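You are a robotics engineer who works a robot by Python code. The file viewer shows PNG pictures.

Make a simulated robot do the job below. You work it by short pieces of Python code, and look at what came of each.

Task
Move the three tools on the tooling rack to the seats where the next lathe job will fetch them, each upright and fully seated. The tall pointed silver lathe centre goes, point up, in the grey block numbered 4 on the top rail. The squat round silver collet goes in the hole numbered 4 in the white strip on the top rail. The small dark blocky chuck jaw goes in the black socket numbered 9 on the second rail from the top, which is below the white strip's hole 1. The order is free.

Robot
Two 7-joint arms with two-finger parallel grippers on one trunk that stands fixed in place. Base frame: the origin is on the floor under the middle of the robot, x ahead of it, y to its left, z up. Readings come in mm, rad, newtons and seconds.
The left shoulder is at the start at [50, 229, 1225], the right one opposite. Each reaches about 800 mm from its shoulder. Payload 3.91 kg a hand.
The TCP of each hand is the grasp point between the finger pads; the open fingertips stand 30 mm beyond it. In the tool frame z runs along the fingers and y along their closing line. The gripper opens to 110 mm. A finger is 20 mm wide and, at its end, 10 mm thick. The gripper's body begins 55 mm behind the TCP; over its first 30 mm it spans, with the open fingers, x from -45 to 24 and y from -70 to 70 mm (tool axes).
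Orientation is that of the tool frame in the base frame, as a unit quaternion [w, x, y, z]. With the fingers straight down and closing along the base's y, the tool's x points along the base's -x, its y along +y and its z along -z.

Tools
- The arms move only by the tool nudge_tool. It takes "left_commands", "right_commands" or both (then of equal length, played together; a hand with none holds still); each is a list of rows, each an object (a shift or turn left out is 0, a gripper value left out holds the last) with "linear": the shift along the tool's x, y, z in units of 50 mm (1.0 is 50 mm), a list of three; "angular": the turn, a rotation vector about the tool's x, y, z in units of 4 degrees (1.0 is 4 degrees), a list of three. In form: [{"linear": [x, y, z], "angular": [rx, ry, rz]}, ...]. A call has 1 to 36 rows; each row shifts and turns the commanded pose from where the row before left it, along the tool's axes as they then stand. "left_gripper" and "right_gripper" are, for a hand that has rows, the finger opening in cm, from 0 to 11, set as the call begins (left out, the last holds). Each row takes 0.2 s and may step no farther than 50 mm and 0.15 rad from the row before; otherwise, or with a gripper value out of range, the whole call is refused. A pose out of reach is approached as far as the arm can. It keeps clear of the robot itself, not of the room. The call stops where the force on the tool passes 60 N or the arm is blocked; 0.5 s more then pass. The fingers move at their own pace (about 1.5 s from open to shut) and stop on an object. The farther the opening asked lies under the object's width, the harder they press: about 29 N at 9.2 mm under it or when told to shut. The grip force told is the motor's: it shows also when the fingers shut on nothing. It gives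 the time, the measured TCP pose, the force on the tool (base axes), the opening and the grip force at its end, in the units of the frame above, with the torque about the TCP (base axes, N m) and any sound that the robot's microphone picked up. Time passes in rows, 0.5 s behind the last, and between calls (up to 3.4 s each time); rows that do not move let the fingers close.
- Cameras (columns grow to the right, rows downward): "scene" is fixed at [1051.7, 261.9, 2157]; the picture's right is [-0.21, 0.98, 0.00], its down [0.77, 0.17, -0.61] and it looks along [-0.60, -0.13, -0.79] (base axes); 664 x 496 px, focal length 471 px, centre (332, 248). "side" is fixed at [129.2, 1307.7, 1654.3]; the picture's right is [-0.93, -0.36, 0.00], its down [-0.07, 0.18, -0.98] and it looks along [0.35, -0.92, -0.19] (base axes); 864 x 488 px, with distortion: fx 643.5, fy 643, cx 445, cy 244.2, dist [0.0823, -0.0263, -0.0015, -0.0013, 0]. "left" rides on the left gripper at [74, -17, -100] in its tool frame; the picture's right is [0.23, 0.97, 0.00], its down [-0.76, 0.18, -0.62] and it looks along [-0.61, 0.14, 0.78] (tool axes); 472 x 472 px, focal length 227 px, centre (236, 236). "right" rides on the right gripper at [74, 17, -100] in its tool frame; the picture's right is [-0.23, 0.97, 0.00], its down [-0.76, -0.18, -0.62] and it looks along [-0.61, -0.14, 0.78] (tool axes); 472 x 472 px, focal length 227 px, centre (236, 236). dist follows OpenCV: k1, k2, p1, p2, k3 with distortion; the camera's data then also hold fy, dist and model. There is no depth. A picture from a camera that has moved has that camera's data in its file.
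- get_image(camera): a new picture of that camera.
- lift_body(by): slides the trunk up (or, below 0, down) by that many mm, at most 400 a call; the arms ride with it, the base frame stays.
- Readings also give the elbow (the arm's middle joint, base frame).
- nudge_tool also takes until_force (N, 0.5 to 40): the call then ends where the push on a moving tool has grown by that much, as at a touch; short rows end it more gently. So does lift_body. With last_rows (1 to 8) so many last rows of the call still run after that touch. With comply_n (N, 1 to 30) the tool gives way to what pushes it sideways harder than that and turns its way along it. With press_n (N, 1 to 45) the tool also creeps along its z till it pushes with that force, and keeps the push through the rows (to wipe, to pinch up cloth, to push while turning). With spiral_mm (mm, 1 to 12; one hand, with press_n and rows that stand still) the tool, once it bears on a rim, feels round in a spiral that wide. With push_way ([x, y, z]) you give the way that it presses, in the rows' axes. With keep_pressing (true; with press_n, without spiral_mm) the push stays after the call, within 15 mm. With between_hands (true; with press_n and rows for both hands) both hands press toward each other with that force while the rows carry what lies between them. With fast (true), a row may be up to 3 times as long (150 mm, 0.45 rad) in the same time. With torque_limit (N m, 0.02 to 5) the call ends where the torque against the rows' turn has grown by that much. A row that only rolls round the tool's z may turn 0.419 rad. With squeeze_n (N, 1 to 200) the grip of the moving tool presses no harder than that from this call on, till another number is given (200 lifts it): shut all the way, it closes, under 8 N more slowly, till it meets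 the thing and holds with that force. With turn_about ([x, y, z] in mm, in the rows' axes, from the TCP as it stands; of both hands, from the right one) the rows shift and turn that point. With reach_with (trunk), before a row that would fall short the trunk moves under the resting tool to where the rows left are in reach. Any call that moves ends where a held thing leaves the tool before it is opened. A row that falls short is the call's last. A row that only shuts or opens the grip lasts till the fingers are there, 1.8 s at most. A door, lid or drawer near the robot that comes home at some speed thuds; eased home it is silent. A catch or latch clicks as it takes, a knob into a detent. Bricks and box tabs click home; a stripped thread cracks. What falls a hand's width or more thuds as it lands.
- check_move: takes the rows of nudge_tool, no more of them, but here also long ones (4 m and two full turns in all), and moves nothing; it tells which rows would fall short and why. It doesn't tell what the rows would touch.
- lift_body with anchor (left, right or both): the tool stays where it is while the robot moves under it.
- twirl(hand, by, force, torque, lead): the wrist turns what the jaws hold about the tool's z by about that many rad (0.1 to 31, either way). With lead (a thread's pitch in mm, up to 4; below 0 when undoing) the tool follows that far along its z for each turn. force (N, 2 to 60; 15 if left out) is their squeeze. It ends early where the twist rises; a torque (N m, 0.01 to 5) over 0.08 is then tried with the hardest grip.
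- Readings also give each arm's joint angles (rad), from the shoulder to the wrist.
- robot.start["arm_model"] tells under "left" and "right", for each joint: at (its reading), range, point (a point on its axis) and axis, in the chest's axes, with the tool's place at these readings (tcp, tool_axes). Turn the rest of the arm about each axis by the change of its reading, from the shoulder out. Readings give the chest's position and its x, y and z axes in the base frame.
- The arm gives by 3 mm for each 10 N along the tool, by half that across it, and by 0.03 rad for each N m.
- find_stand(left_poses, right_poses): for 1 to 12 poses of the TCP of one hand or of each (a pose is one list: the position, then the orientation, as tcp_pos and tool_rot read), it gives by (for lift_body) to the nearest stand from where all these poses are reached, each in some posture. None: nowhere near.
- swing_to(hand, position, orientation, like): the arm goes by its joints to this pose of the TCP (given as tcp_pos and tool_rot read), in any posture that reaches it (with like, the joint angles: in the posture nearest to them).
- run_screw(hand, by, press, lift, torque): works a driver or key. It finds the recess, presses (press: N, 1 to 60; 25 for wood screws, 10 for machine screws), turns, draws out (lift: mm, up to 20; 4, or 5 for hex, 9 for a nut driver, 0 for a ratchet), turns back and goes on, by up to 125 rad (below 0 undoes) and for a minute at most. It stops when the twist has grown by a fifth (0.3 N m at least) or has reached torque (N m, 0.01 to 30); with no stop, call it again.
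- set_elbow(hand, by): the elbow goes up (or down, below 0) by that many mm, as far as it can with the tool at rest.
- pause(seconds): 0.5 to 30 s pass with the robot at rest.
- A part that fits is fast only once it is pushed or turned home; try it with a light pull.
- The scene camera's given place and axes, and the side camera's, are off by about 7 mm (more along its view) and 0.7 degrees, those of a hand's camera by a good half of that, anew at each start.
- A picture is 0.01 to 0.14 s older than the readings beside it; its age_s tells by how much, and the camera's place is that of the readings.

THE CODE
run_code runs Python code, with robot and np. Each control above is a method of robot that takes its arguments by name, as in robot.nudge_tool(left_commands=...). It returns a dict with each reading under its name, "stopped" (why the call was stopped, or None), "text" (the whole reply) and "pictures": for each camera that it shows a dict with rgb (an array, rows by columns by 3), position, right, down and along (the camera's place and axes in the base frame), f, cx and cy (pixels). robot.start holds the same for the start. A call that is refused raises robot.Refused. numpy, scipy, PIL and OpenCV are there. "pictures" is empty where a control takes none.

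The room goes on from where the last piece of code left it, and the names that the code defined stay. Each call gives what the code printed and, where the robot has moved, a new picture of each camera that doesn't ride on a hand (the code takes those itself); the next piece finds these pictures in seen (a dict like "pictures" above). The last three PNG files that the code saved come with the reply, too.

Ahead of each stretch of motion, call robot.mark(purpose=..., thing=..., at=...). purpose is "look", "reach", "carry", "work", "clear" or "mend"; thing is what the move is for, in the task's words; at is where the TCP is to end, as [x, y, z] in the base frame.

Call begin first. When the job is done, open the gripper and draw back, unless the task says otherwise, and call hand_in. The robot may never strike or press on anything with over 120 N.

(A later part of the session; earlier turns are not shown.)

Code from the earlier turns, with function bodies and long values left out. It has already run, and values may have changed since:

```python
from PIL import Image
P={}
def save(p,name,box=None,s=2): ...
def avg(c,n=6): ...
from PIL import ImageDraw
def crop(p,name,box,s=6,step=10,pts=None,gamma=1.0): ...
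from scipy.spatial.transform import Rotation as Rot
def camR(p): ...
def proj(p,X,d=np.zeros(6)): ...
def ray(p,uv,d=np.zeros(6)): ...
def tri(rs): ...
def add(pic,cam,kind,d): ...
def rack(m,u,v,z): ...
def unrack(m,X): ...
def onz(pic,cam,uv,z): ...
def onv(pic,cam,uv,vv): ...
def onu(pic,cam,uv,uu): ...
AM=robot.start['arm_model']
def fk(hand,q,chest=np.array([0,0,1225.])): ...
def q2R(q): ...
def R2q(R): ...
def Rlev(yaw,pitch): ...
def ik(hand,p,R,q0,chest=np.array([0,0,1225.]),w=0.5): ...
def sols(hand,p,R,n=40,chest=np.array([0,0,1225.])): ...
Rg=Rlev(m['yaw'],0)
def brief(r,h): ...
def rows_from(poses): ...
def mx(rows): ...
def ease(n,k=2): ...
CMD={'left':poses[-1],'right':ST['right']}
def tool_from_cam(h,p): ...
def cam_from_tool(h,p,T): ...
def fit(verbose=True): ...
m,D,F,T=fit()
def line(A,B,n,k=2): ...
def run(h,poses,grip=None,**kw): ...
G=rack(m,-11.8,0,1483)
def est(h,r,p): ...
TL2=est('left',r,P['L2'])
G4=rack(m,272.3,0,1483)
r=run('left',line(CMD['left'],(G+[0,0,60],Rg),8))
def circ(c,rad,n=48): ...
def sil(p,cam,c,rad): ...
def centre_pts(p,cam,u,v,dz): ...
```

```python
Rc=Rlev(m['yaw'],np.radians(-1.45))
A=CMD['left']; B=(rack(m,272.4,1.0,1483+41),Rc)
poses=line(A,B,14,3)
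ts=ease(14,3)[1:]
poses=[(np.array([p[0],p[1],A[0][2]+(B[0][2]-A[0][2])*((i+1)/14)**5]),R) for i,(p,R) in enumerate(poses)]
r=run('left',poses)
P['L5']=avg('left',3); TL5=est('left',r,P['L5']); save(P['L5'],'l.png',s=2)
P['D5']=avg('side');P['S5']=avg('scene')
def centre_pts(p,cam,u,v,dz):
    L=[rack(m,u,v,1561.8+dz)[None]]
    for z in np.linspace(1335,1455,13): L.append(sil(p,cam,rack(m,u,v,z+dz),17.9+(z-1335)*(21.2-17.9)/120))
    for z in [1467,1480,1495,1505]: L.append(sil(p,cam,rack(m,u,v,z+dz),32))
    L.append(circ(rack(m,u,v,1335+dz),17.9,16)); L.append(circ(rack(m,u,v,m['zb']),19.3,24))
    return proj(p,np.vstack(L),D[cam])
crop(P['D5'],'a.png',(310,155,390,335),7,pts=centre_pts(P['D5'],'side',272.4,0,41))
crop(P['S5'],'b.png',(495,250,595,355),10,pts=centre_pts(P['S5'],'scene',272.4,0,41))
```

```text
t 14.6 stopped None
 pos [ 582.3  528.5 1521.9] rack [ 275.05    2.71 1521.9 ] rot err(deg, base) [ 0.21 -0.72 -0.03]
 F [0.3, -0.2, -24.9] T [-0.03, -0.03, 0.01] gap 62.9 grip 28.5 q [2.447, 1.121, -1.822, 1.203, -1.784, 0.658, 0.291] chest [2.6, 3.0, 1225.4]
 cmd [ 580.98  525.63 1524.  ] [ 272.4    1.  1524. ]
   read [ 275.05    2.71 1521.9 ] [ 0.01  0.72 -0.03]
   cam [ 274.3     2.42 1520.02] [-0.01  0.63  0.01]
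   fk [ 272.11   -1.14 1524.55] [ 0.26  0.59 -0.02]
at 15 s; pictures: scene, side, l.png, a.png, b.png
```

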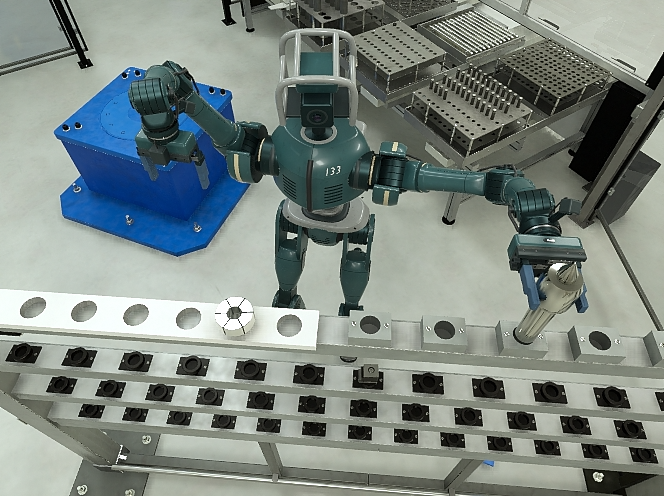

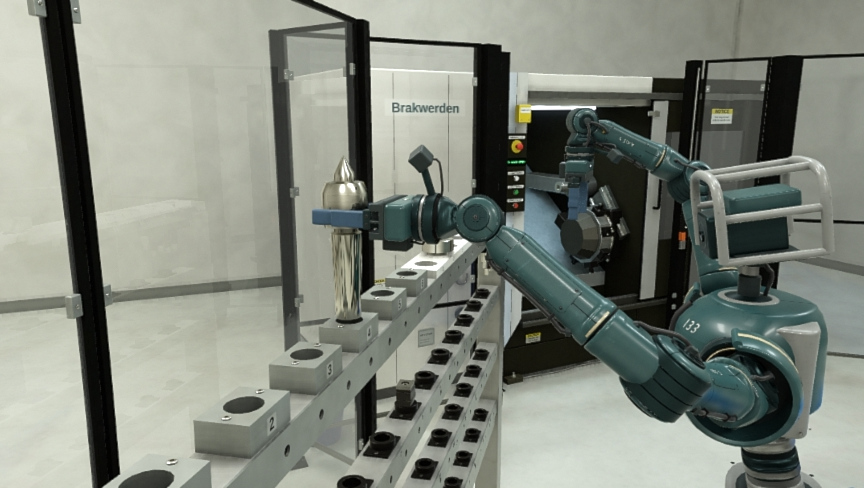

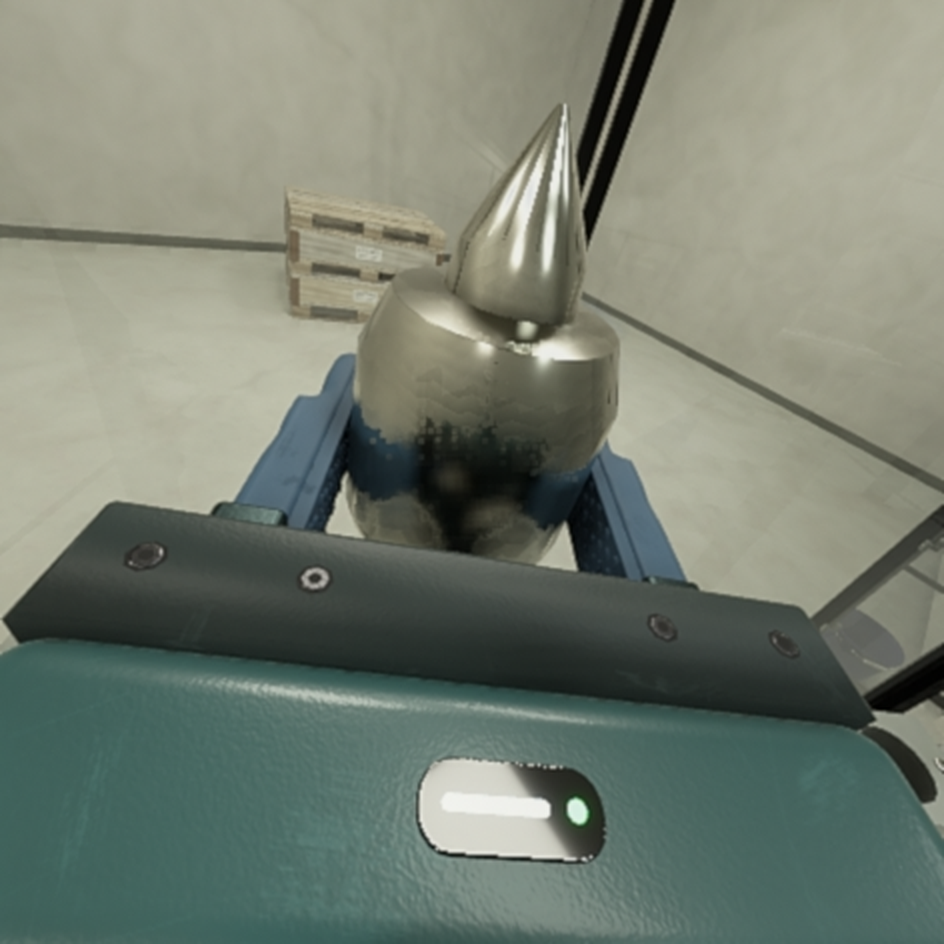

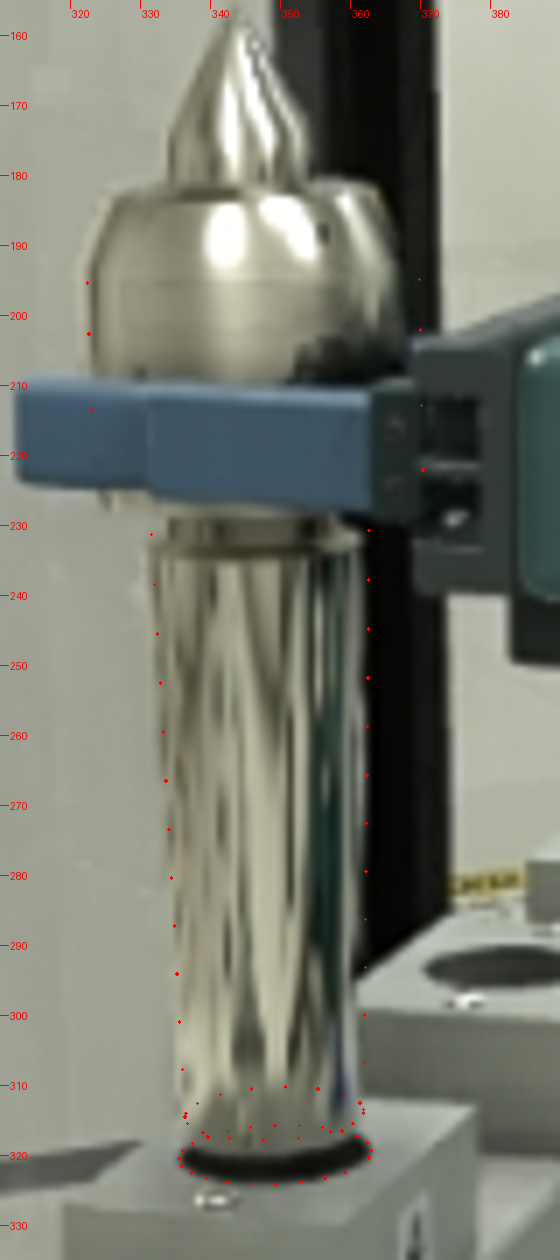

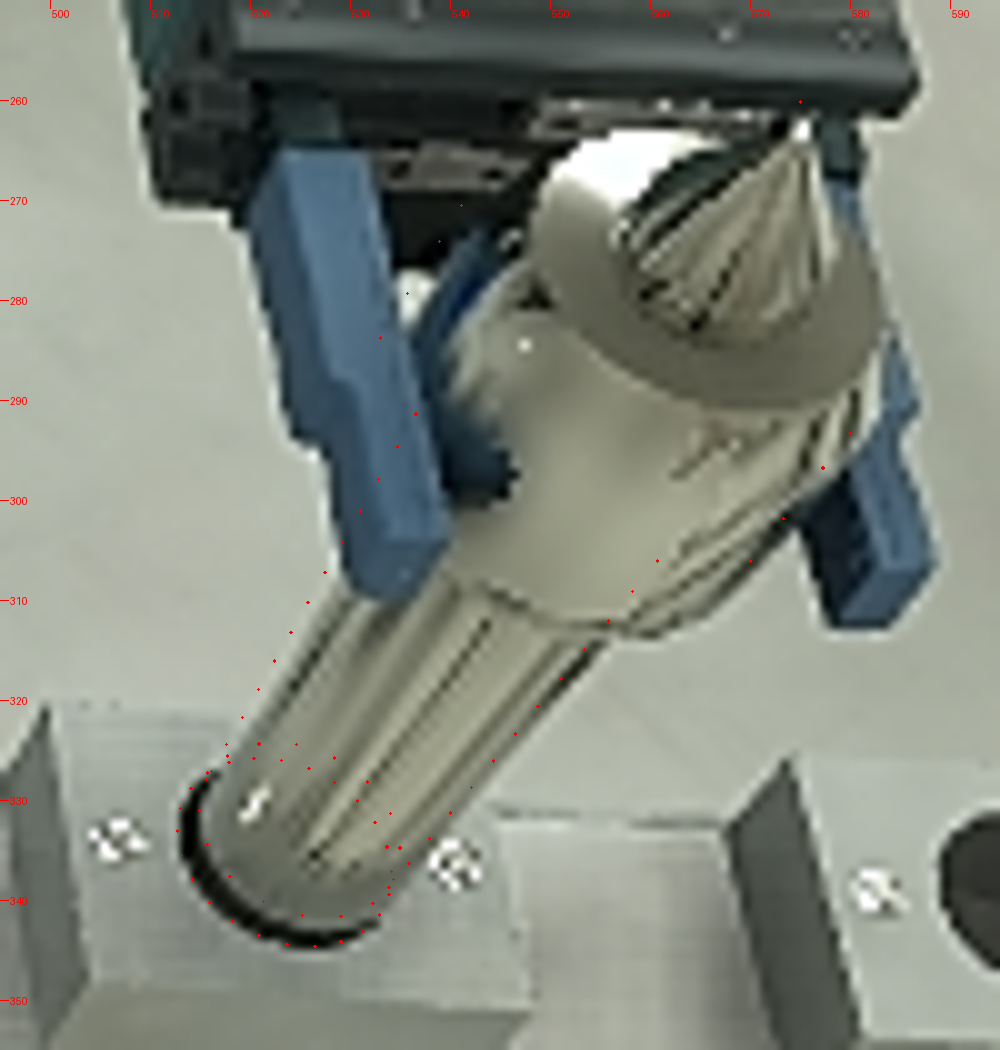

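```python
from scipy.ndimage import map_coordinates
import matplotlib; matplotlib.use('Agg')
```

```text
Traceback (most recent call last):
  File "code23", line 3, in <module>
    import matplotlib; matplotlib.use('Agg')
    ^^^^^^^^^^^^^^^^^
ModuleNotFoundError: No module named 'matplotlib'
at 15 s; pictures: none, as the robot has not moved
```

```python
from scipy.ndimage import map_coordinates
def sample(p,cam,X):
    uv=proj(p,X.reshape(-1,3),D[cam])-0.5; a=np.asarray(p['rgb'],float)
    return np.stack([map_coordinates(a[...,k],[uv[:,1],uv[:,0]],order=3,mode='nearest') for k in range(3)],1).reshape(X.shape).clip(0,255)
def upright(p,cam,c,zr,w=40,s=8,marks=()):
    v=np.array(c)-p['position']; e=np.array([-v[1],v[0],0]); e/=np.linalg.norm(e)
    a=(np.arange(2*w*s)+0.5)/s-w; z=zr[1]-(np.arange(int((zr[1]-zr[0])*s))+0.5)/s
    X=np.array([c[0],c[1],0])+a[None,:,None]*e+z[:,None,None]*np.array([0,0,1.])
    im=Image.fromarray(sample(p,cam,X).astype(np.uint8)); d=ImageDraw.Draw(im)
    for rad,zz in marks:
        for sg in(1,-1):
            x=(w+sg*rad)*s;y=(zr[1]-zz)*s; d.line([(x,y-3),(x,y+3)],fill=(255,0,0))
    er=unrack(m,np.array(c)+e)-unrack(m,c); d.text((5,5),'right = u %.2f v %.2f'%(er[0],er[1]),fill=(255,0,0))
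    return im
def side_by(ims,name):
    W=sum(i.width for i in ims);H=max(i.height for i in ims); o=Image.new('RGB',(W,H));x=0
    for i in ims: o.paste(i,(x,0));x+=i.width
    o.save(name)
mk=[(17.9+(z-1335)*3.3/120,z+38.5) for z in np.linspace(1335,1455,25)]
side_by([upright(P['D5'],'side',G4,(1350,1470),marks=mk),upright(P['S5'],'scene',G4,(1350,1470),marks=mk)],'a.png')
for pic,bg,cam in[('D5','D4','side'),('S5','S4','scene')]:
    p=P[pic]; v=G4-p['position']; e=np.array([-v[1],v[0],0]); e/=np.linalg.norm(e)
    for z0,z1 in[(1378,1395),(1395,1415),(1415,1440)]:
      for sg in(-1,1):
        off=np.arange(-5,5.1,1); z=np.arange(z0,z1,0.5); rad=17.9+(z-1373.5)*3.3/120
        X=np.array([G4[0],G4[1],0])+(sg*rad[:,None]+off[None,:])[...,None]*e+z[:,None,None]*np.array([0,0,1.])
        print(cam,z0,sg,np.abs(sample(p,cam,X)-sample(P[bg],cam,X)).mean((0,2)).round(0))
```

```text
side 1378 -1 [24. 24. 24. 24. 24. 25. 16. 18. 33. 18. 57.]
side 1378 1 [22. 27. 27. 20. 19. 15. 12.  4.  5.  1.  1.]
side 1395 -1 [ 4.  4.  4.  4.  5.  6. 18. 35. 62. 75. 50.]
side 1395 1 [10. 15. 17. 12. 10.  8.  4.  2.  1.  1.  1.]
side 1415 -1 [  1.   1.   1.   1.   3.   9.  46.  72.  96. 108.  48.]
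side 1415 1 [17. 27. 25. 18. 28. 20.  8.  3.  1.  1.  1.]
scene 1378 -1 [24. 24. 20. 49. 84. 89. 70. 55. 64. 77. 66.]
scene 1378 1 [79. 75. 67. 45. 17. 23. 26. 27. 27. 24. 21.]
scene 1395 -1 [17. 16. 11. 24. 65. 80. 62. 54. 77. 88. 58.]
scene 1395 1 [100.  77.  45.  13.   7.   4.   2.   1.   1.   1.   1.]
scene 1415 -1 [ 1.  4. 11.  9. 54. 70. 49. 48. 77. 82. 50.]
scene 1415 1 [100.  58.  33.   7.   8.   2.   1.   0.   1.   0.   1.]
at 15 s; pictures: a.png
```

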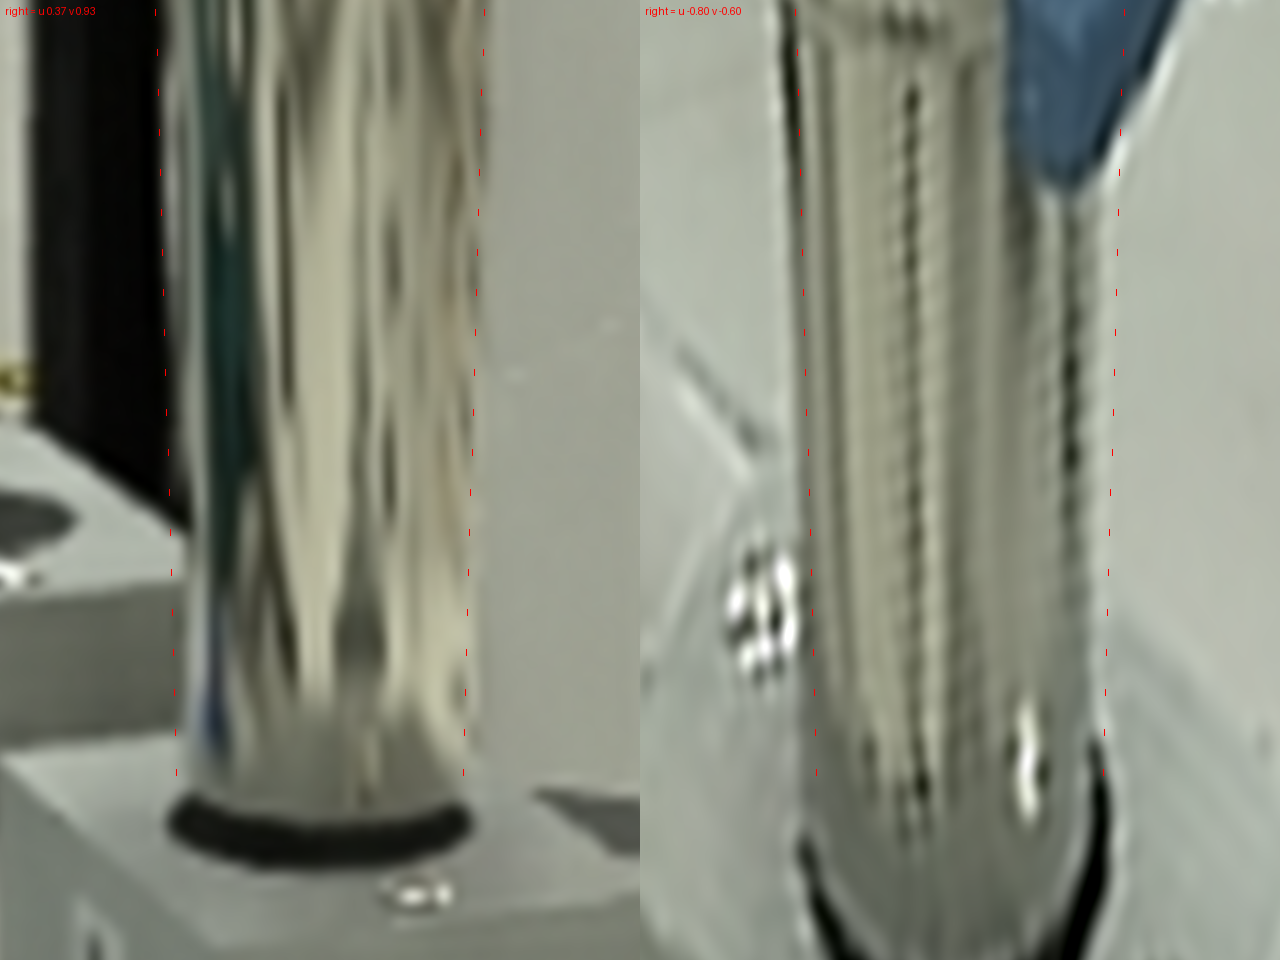

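```python
u,v=272.4-1.8,1.0-0.7
poses=[(rack(m,u,v,z),Rc) for z in [1523,1521,1518,1514,1509,1504,1499,1494,1490,1487,1484,1481,1478]]
r=run('left',poses,until_force=14)
P['L6']=avg('left',3); TL6=est('left',r,P['L6'])
P['D6']=avg('side');P['S6']=avg('scene')
crop(P['D6'],'a.png',(310,155,390,335),6,pts=centre_pts(P['D6'],'side',272.4,0,0))
```

```text
t 18.0 stopped stopped in row 13 (left hand): the force on the tool changed by as much as was asked; the commanded pose now lies on the row's line, as far along as the tool got
 pos [ 580.3  525.9 1483.4] rack [ 272.76    0.37 1483.4 ] rot err(deg, base) [ 0.56 -1.1   0.29]
 F [0.2, 0.8, -15.9] T [0.08, 0.01, -0.04] gap 63.0 grip 28.4 q [2.402, 1.213, -1.829, 1.346, -1.916, 0.614, 0.417] chest [1.4, 1.7, 1226.0]
 cmd [ 580.53  523.75 1478.  ] [ 270.6    0.3 1478. ]
  ["stopped in row 13 (left hand): the force on the tool changed by as much as was asked; the commanded pose now lies on the row's line, as far along as the tool got"]
   read [ 272.76    0.37 1483.4 ] [0.36 0.34 0.3 ]
   cam [ 272.41   -1.01 1481.59] [0.36 0.19 0.23]
   fk [ 270.2    -2.73 1486.45] [0.5  0.28 0.21]
at 18 s; pictures: scene, side, a.png
```

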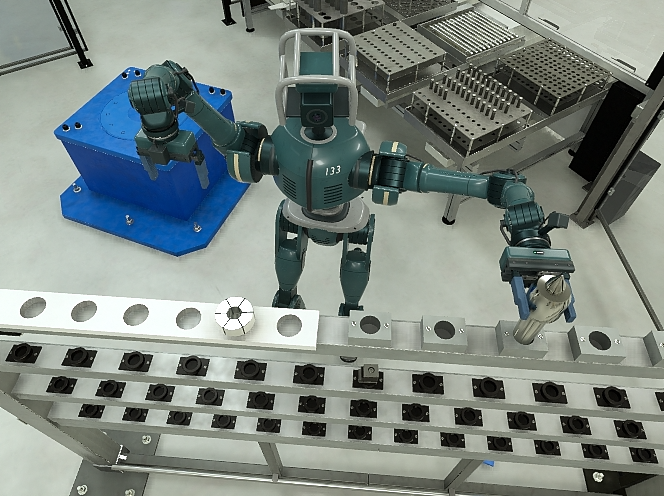

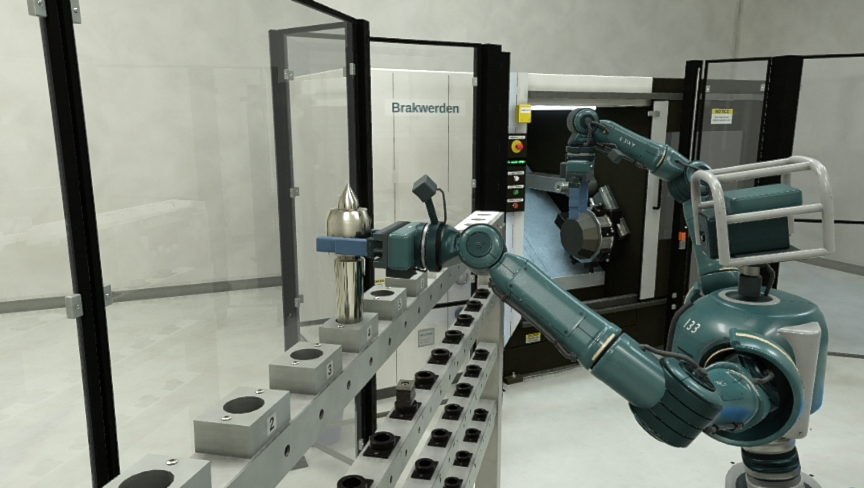

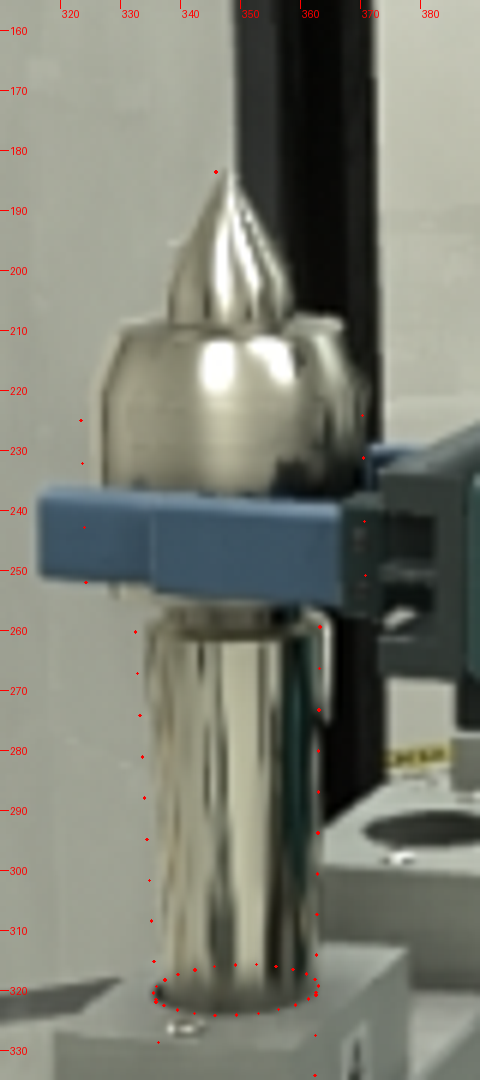

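```python
CMD['left']=(rack(m,u,v,1481),Rc)
r=run('left',[(rack(m,u+0.5*i,v+0.6*i,1481-1.7*i),Rc) for i in (1,2,3)],until_force=22)
P['L7']=avg('left',3); TL7=est('left',r,P['L7'])
P['D7']=avg('side')
crop(P['D7'],'a.png',(310,155,390,335),6,pts=centre_pts(P['D7'],'side',272.4,0,0))
```

```text
t 18.9 stopped None
 pos [ 580.   526.3 1483.4] rack [ 273.19    0.13 1483.4 ] rot err(deg, base) [ 0.41 -1.27  0.29]
 F [-0.4, 3.3, -9.3] T [0.15, 0.18, 0.06] gap 63.0 grip 28.7 q [2.398, 1.213, -1.826, 1.344, -1.916, 0.611, 0.419] chest [0.2, 0.7, 1225.7]
 cmd [ 582.11  525.49 1475.9 ] [ 272.1    2.1 1475.9]
   read [ 273.19    0.13 1483.4 ] [0.21 0.16 0.3 ]
   cam [ 272.69   -1.19 1481.52] [0.18 0.12 0.27]
   fk [ 270.58   -2.16 1485.9 ] [0.3  0.16 0.19]
at 19 s; pictures: scene, side, a.png
```

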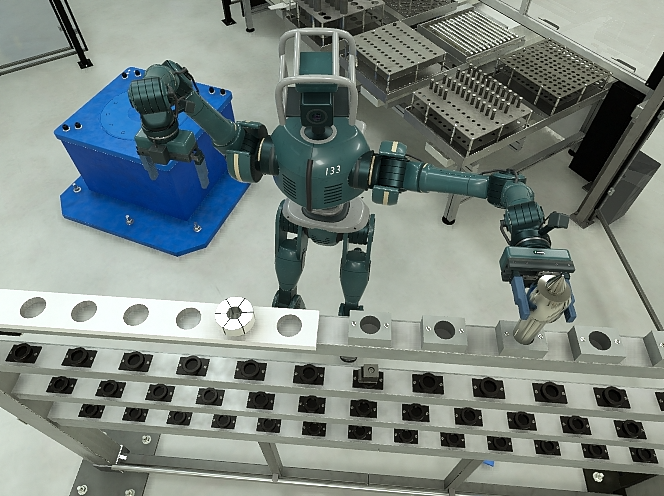

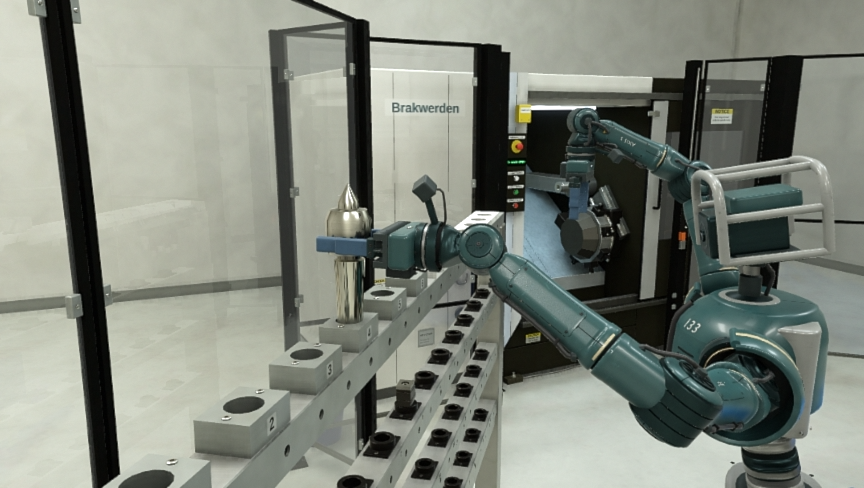

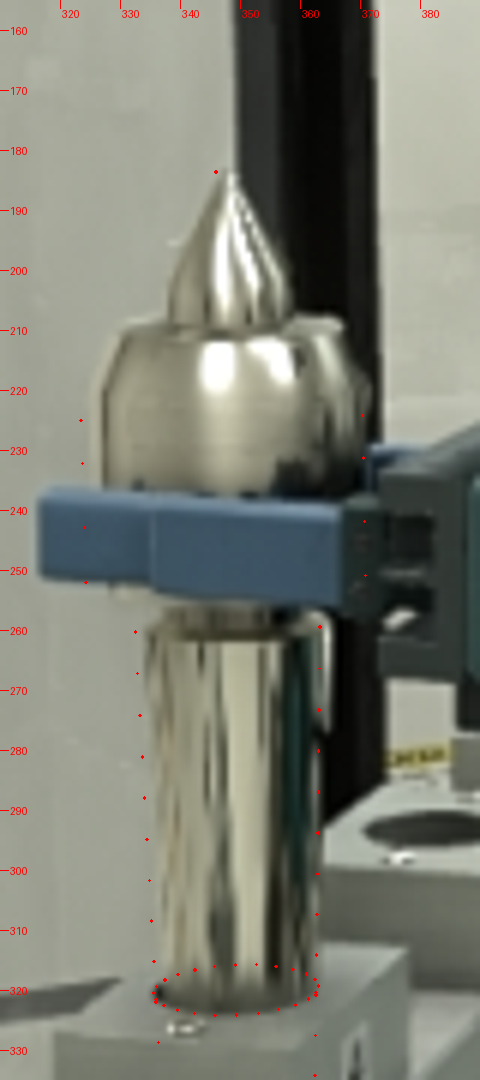

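```python
robot.mark(purpose='clear',thing='lathe centre',at=rack(m,272,-90,1478).tolist())
r=run('left',[CMD['left']],grip=9.0)
P['L8']=avg('left',3); TL8=est('left',r,P['L8']); save(P['L8'],'l.png',s=2)
P['D8']=avg('side');P['S8']=avg('scene')
G6=rack(m,-11.7,0,1483)
mk=[(17.9+(z-1335)*3.3/120,z) for z in np.linspace(1370,1455,10)]+[(32,1467),(32,1505),(0,1561.8),(25,1525)]
side_by([upright(P['side'],'side',G6,(1350,1575),s=4,marks=mk),upright(P['D8'],'side',G4,(1350,1575),s=4,marks=mk),upright(P['scene'],'scene',G6,(1350,1575),s=4,marks=mk),upright(P['S8'],'scene',G4,(1350,1575),s=4,marks=mk)],'a.png')
```

```text
t 21.8 stopped None
 pos [ 583.   525.5 1480.4] rack [ 271.99    2.99 1480.4 ] rot err(deg, base) [ 0.26 -1.36  0.29]
 F [-0.3, -0.4, -0.1] T [0.01, 0.03, 0.01] gap 89.8 grip 0.0 q [2.381, 1.208, -1.824, 1.33, -1.916, 0.597, 0.422] chest [0.4, -0.0, 1225.4]
 cmd [ 582.11  525.49 1475.9 ] [ 272.1    2.1 1475.9]
   read [ 271.99    2.99 1480.4 ] [0.05 0.07 0.29]
   cam [ 270.89    2.92 1480.25] [0.05 0.11 0.36]
   fk [ 272.31    2.94 1481.39] [-0.01  0.21  0.3 ]
at 22 s; pictures: scene, side, l.png, a.png
```

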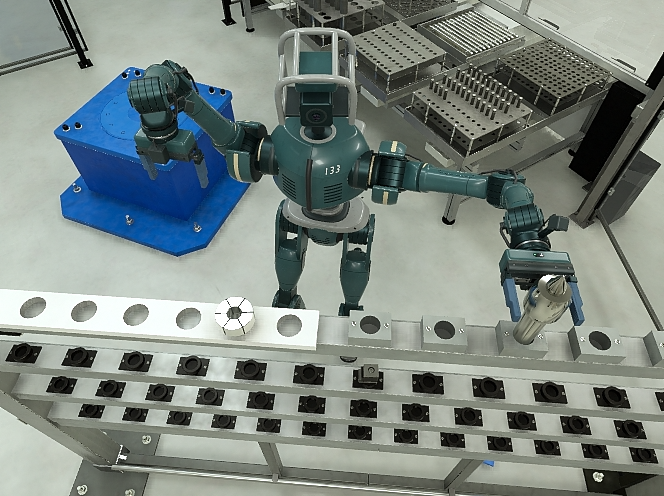

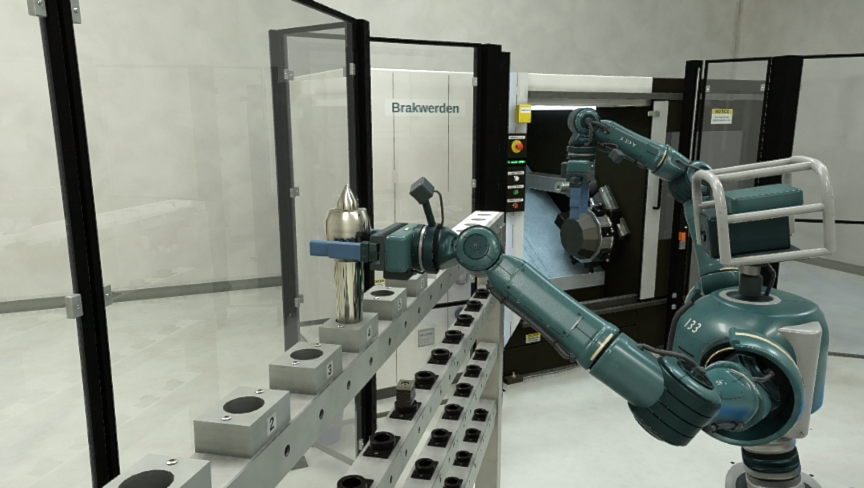

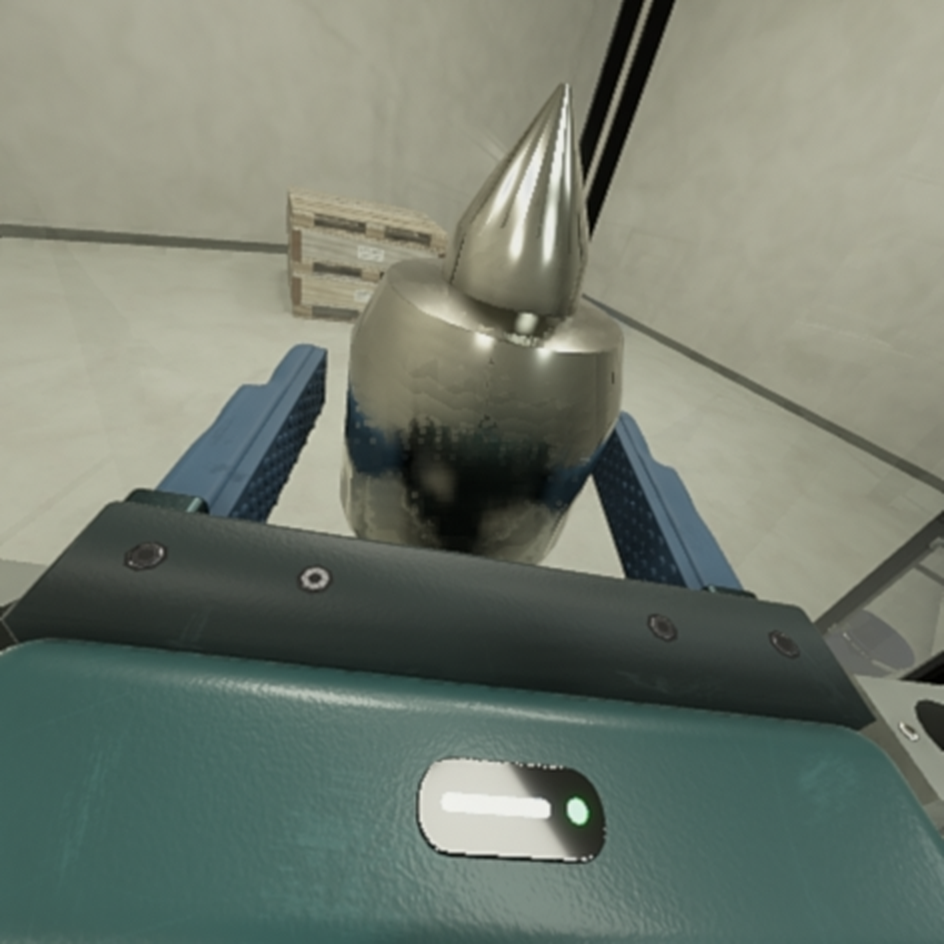

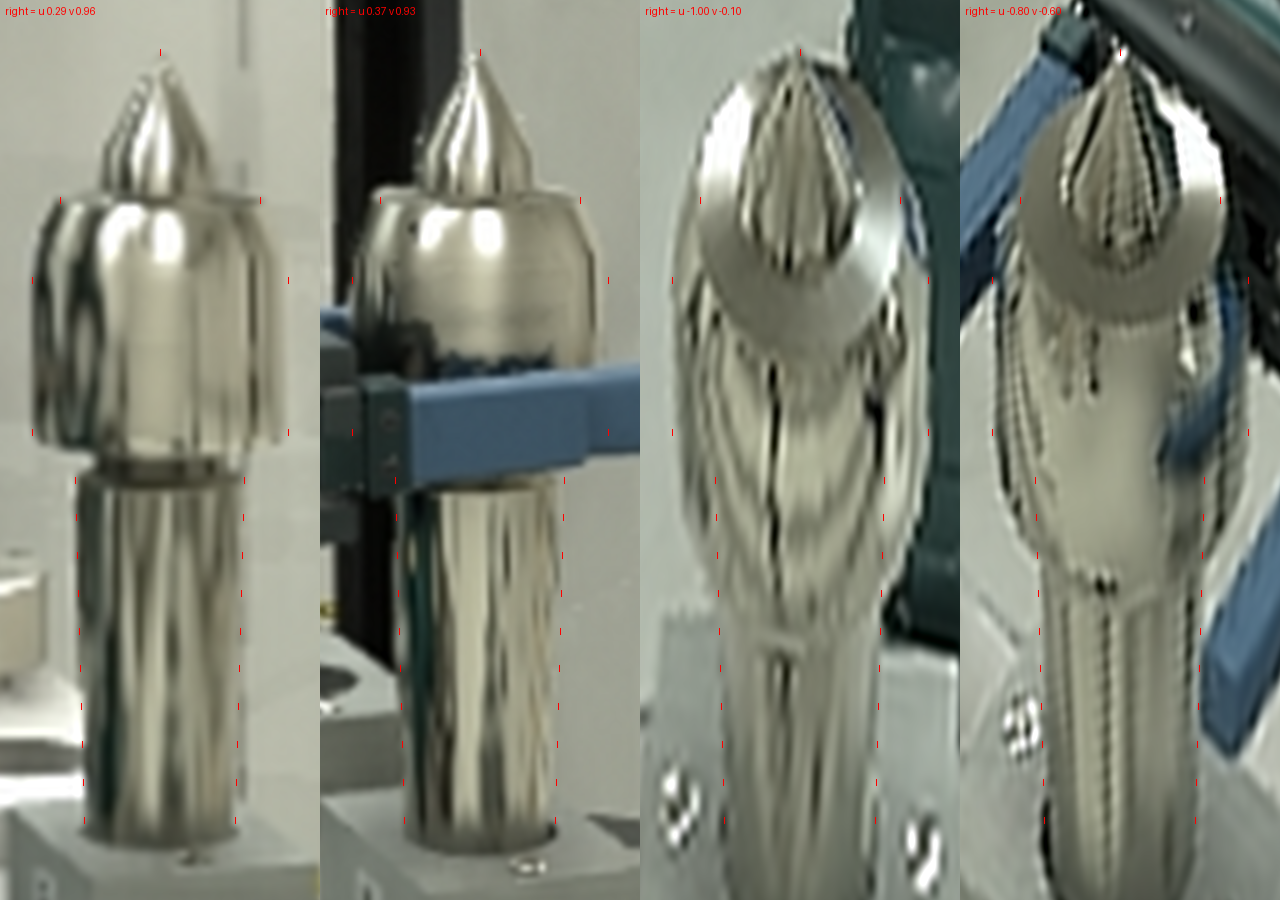

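```python
CMD['left']=(rack(m,271.9,2.6,1480.6),Rc)
qn=np.array(r['left_joint angles'])
for pitch in [15,20,25]:
  Rj=Rlev(m['yaw']+0.06,np.radians(pitch))
  for dz in [0,-150]:
    for p in [rack(m,-6,-110,1170),rack(m,0,-8,1145),rack(m,-138,-8,1145)]:
        best=[]
        for s in [[2.2,0.6,-2.4,1.9,-2.8,1.3,2.2],[2.0,0.8,-2.2,1.9,-2.8,1.3,2],[2.4,0.5,-2.5,1.9,-2.7,1.3,2.2],[1.6,0.9,-1.8,1.9,-2.8,1.3,1.8]]:
            q,e=ik('left',p,Rj,np.array(s),np.array([0,0,1225.+dz]),w=0.1); rg=np.array(AM['left']['range'])
            best.append((round(min((q-rg[:,0]).min(),(rg[:,1]-q).min())-e,2),q))
        print(pitch,dz,unrack(m,p),*max(best,key=lambda t:t[0]))
```

```text
15 0 [  -6. -110. 1170.] 0.08 [ 2.35  0.75 -2.48  2.32 -2.75  1.32  2.11]
15 0 [   0.   -8. 1145.] 0.04 [ 2.18  0.67 -2.48  1.93 -2.82  1.07  2.11]
15 0 [-138.   -8. 1145.] 0.26 [ 2.05  0.3  -2.29  1.73 -2.61  1.23  2.1 ]
15 -150 [  -6. -110. 1170.] 0.33 [ 2.41  0.92 -1.99  2.19 -2.33  1.34  1.55]
15 -150 [   0.   -8. 1145.] 0.42 [ 2.27  0.81 -2.09  1.85 -2.44  1.09  1.54]
15 -150 [-138.   -8. 1145.] 0.47 [ 2.16  0.42 -1.96  1.66 -2.39  1.26  1.65]
20 0 [  -6. -110. 1170.] 0.2 [ 2.16  0.91 -2.19  2.3  -2.66  1.35  1.84]
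20 0 [   0.   -8. 1145.] 0.15 [ 2.04  0.79 -2.22  1.91 -2.71  1.08  1.83]
20 0 [-138.   -8. 1145.] 0.3 [ 2.06  0.31 -2.27  1.71 -2.5   1.17  2.02]
20 -150 [  -6. -110. 1170.] 0.37 [ 2.41  0.91 -1.95  2.14 -2.21  1.35  1.48]
20 -150 [   0.   -8. 1145.] 0.52 [ 2.27  0.8  -2.04  1.81 -2.31  1.1   1.44]
20 -150 [-138.   -8. 1145.] 0.58 [ 2.15  0.42 -1.92  1.62 -2.28  1.26  1.56]
25 0 [  -6. -110. 1170.] 0.24 [ 2.19  0.91 -2.17  2.27 -2.53  1.31  1.78]
25 0 [   0.   -8. 1145.] 0.29 [ 2.06  0.79 -2.2   1.88 -2.57  1.05  1.73]
25 0 [-138.   -8. 1145.] 0.39 [ 1.94  0.41 -2.05  1.69 -2.47  1.23  1.8 ]
25 -150 [  -6. -110. 1170.] 0.42 [ 2.4   0.91 -1.91  2.09 -2.09  1.36  1.41]
25 -150 [   0.   -8. 1145.] 0.58 [ 2.25  0.8  -1.99  1.76 -2.18  1.12  1.33]
25 -150 [-138.   -8. 1145.] 0.68 [ 2.14  0.42 -1.87  1.57 -2.18  1.27  1.47]
at 22 s; pictures: none, as the robot has not moved
```

```python
Rj=Rlev(m['yaw']+0.06,np.radians(20))
def bez(pts,n,k=2):
    from scipy.special import comb
    pts=np.array(pts); d=len(pts)-1; t=np.linspace(0,1,400)
    C=sum(comb(d,i)*(t**i*(1-t)**(d-i))[:,None]*pts[i] for i in range(d+1))
    s=np.r_[0,np.cumsum(np.linalg.norm(np.diff(C,axis=0),axis=1))]; e=ease(n,k)
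    return [np.array([np.interp(x*s[-1],s,C[:,j]) for j in range(3)]) for x in e][1:],e[1:]
def slerp(Ra,Rb,t): return Ra@Rot.from_rotvec(Rot.from_matrix(Ra.T@Rb).as_rotvec()*np.clip(t,0,1)).as_matrix()
back=line(CMD['left'],(rack(m,272,-90,1481),Rc),4,1)
pp,e=bez([back[-1][0],rack(m,250,-135,1460),rack(m,20,-150,1230),rack(m,-6,-105,1175)],15)
down=[(p,slerp(Rc,Rj,t*1.3)) for p,t in zip(pp,e)]
rest=[(rack(m,0,-12,1140),Rj),(rack(m,0,-12,1175),Rj),(rack(m,-138,-12,1175),Rj),(rack(m,-138,-12,1138),Rj),(rack(m,-145,-130,1180),Rj)]
print(mx(rows_from([CMD['left']]+back+down)))
txt=robot.check_move(left_commands=rows_from([CMD['left']]+back+down+rest))['text']; print(txt)
print([unrack(m,p+R@np.array([0,45,30])).round() for p,R in down])
if txt=='every row is in reach':
    r=run('left',back)
    robot.mark(purpose='reach',thing='chuck jaw',at=rack(m,0,-12,1140).tolist())
    r=run('left',down,grip=7.5); print(r['left_elbow'])
    P['L9']=avg('left'); TL9=est('left',r,P['L9']); save(P['L9'],'l.png',s=2.4); r9=r
```

```text
(np.float64(32.73122098219904), np.float64(0.037909509198106116), 19)
every row is in reach
[array([ 221.,  -67., 1476.]), array([ 208.,  -76., 1461.]), array([ 185.,  -85., 1438.]), array([ 163.,  -91., 1414.]), array([ 141.,  -95., 1390.]), array([ 118.,  -98., 1365.]), array([  96., -100., 1340.]), array([  73., -101., 1315.]), array([  51., -101., 1290.]), array([  29., -100., 1265.]), array([   8.,  -98., 1240.]), array([ -13.,  -94., 1215.]), array([ -33.,  -87., 1190.]), array([ -45.,  -80., 1173.]), array([ -49.,  -74., 1165.])]
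t 23.0 stopped None
 pos [ 491.7  513.1 1475.5] rack [ 272.38  -89.15 1475.5 ] rot err(deg, base) [ 0.34 -1.36 -0.12]
 F [0.0, -0.1, -0.7] T [-0.03, -0.04, -0.03] gap 89.8 grip 0.0 q [2.478, 1.454, -1.721, 1.682, -1.979, 0.812, 0.457] chest [0.5, -0.0, 1225.4]
 cmd [ 490.91  512.6  1481.  ] [ 272.  -90. 1481.]
t 26.5 stopped None
 pos [ 515.7  234.3 1170. ] rack [  -7.05 -104.09 1170.  ] rot err(deg, base) [-3.56 19.42  3.27]
 F [-0.6, -1.0, 0.1] T [-0.01, -0.01, 0.02] gap 74.5 grip 0.0 q [2.019, 0.951, -2.039, 2.278, -2.695, 1.377, 1.758] chest [0.4, 0.1, 1225.0]
 cmd [ 514.65  235.21 1175.  ] [  -6. -105. 1175.]
[232.4, 472.6, 1298.0]
   read [  -7.05 -104.09 1170.  ] [-0.2  -0.31 -0.09]
   cam [  -7.4  -104.14 1169.07] [-0.06 -0.41 -0.06]
   fk [  -6.89 -104.26 1170.56] [-0.14 -0.36 -0.14]
at 26 s; pictures: scene, side, l.png
```

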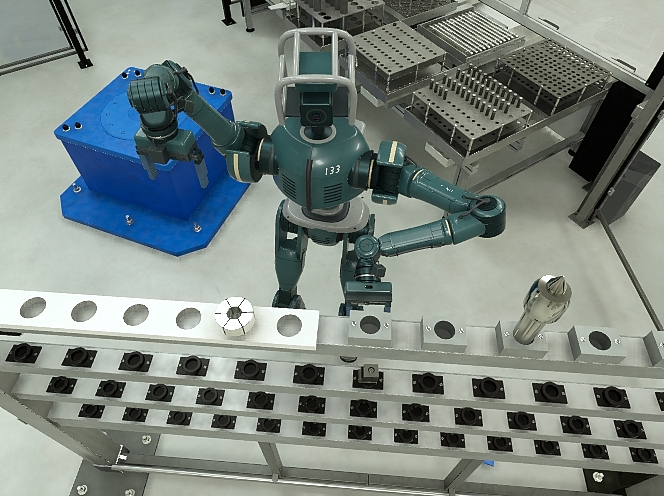

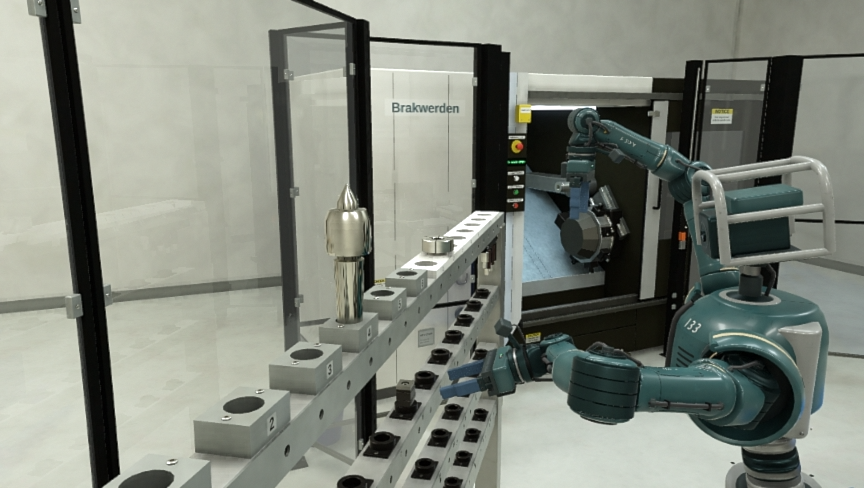

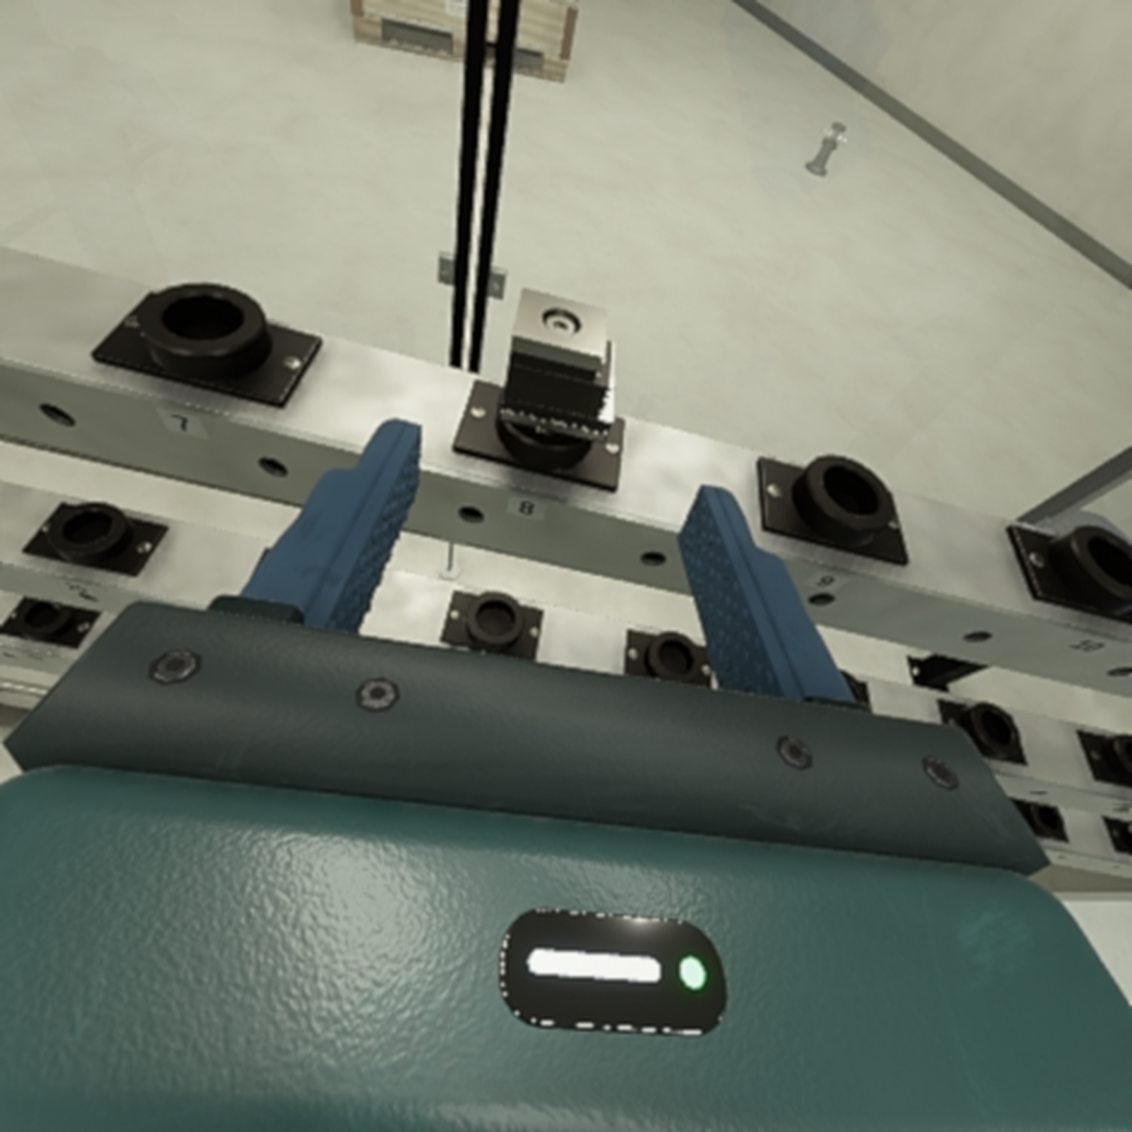

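```python
CMD['left']=(rack(m,-6.3,-104.8,1170.2),Rj)
PL9=cam_from_tool('left',P['L9'],TL9)
pts=np.vstack([circ(rack(m,-(k-8)*m['ps'],0,m['z2']),rad,24) for k in(7,8,9) for rad in(13.5,22)]+[rack(m,*F[('pt','jaw')])])
crop(P['L9'],'a.png',(180,110,280,215),10,gamma=0.5,pts=proj(PL9,pts,D['left']))
crop(P['L9'],'b.png',(305,175,390,250),12,gamma=0.5,pts=proj(PL9,pts,D['left']))
crop(P['L9'],'c.png',(30,105,145,180),9,gamma=0.5,pts=proj(PL9,pts,D['left']))
```

```text
at 26 s; pictures: a.png, b.png, c.png
```

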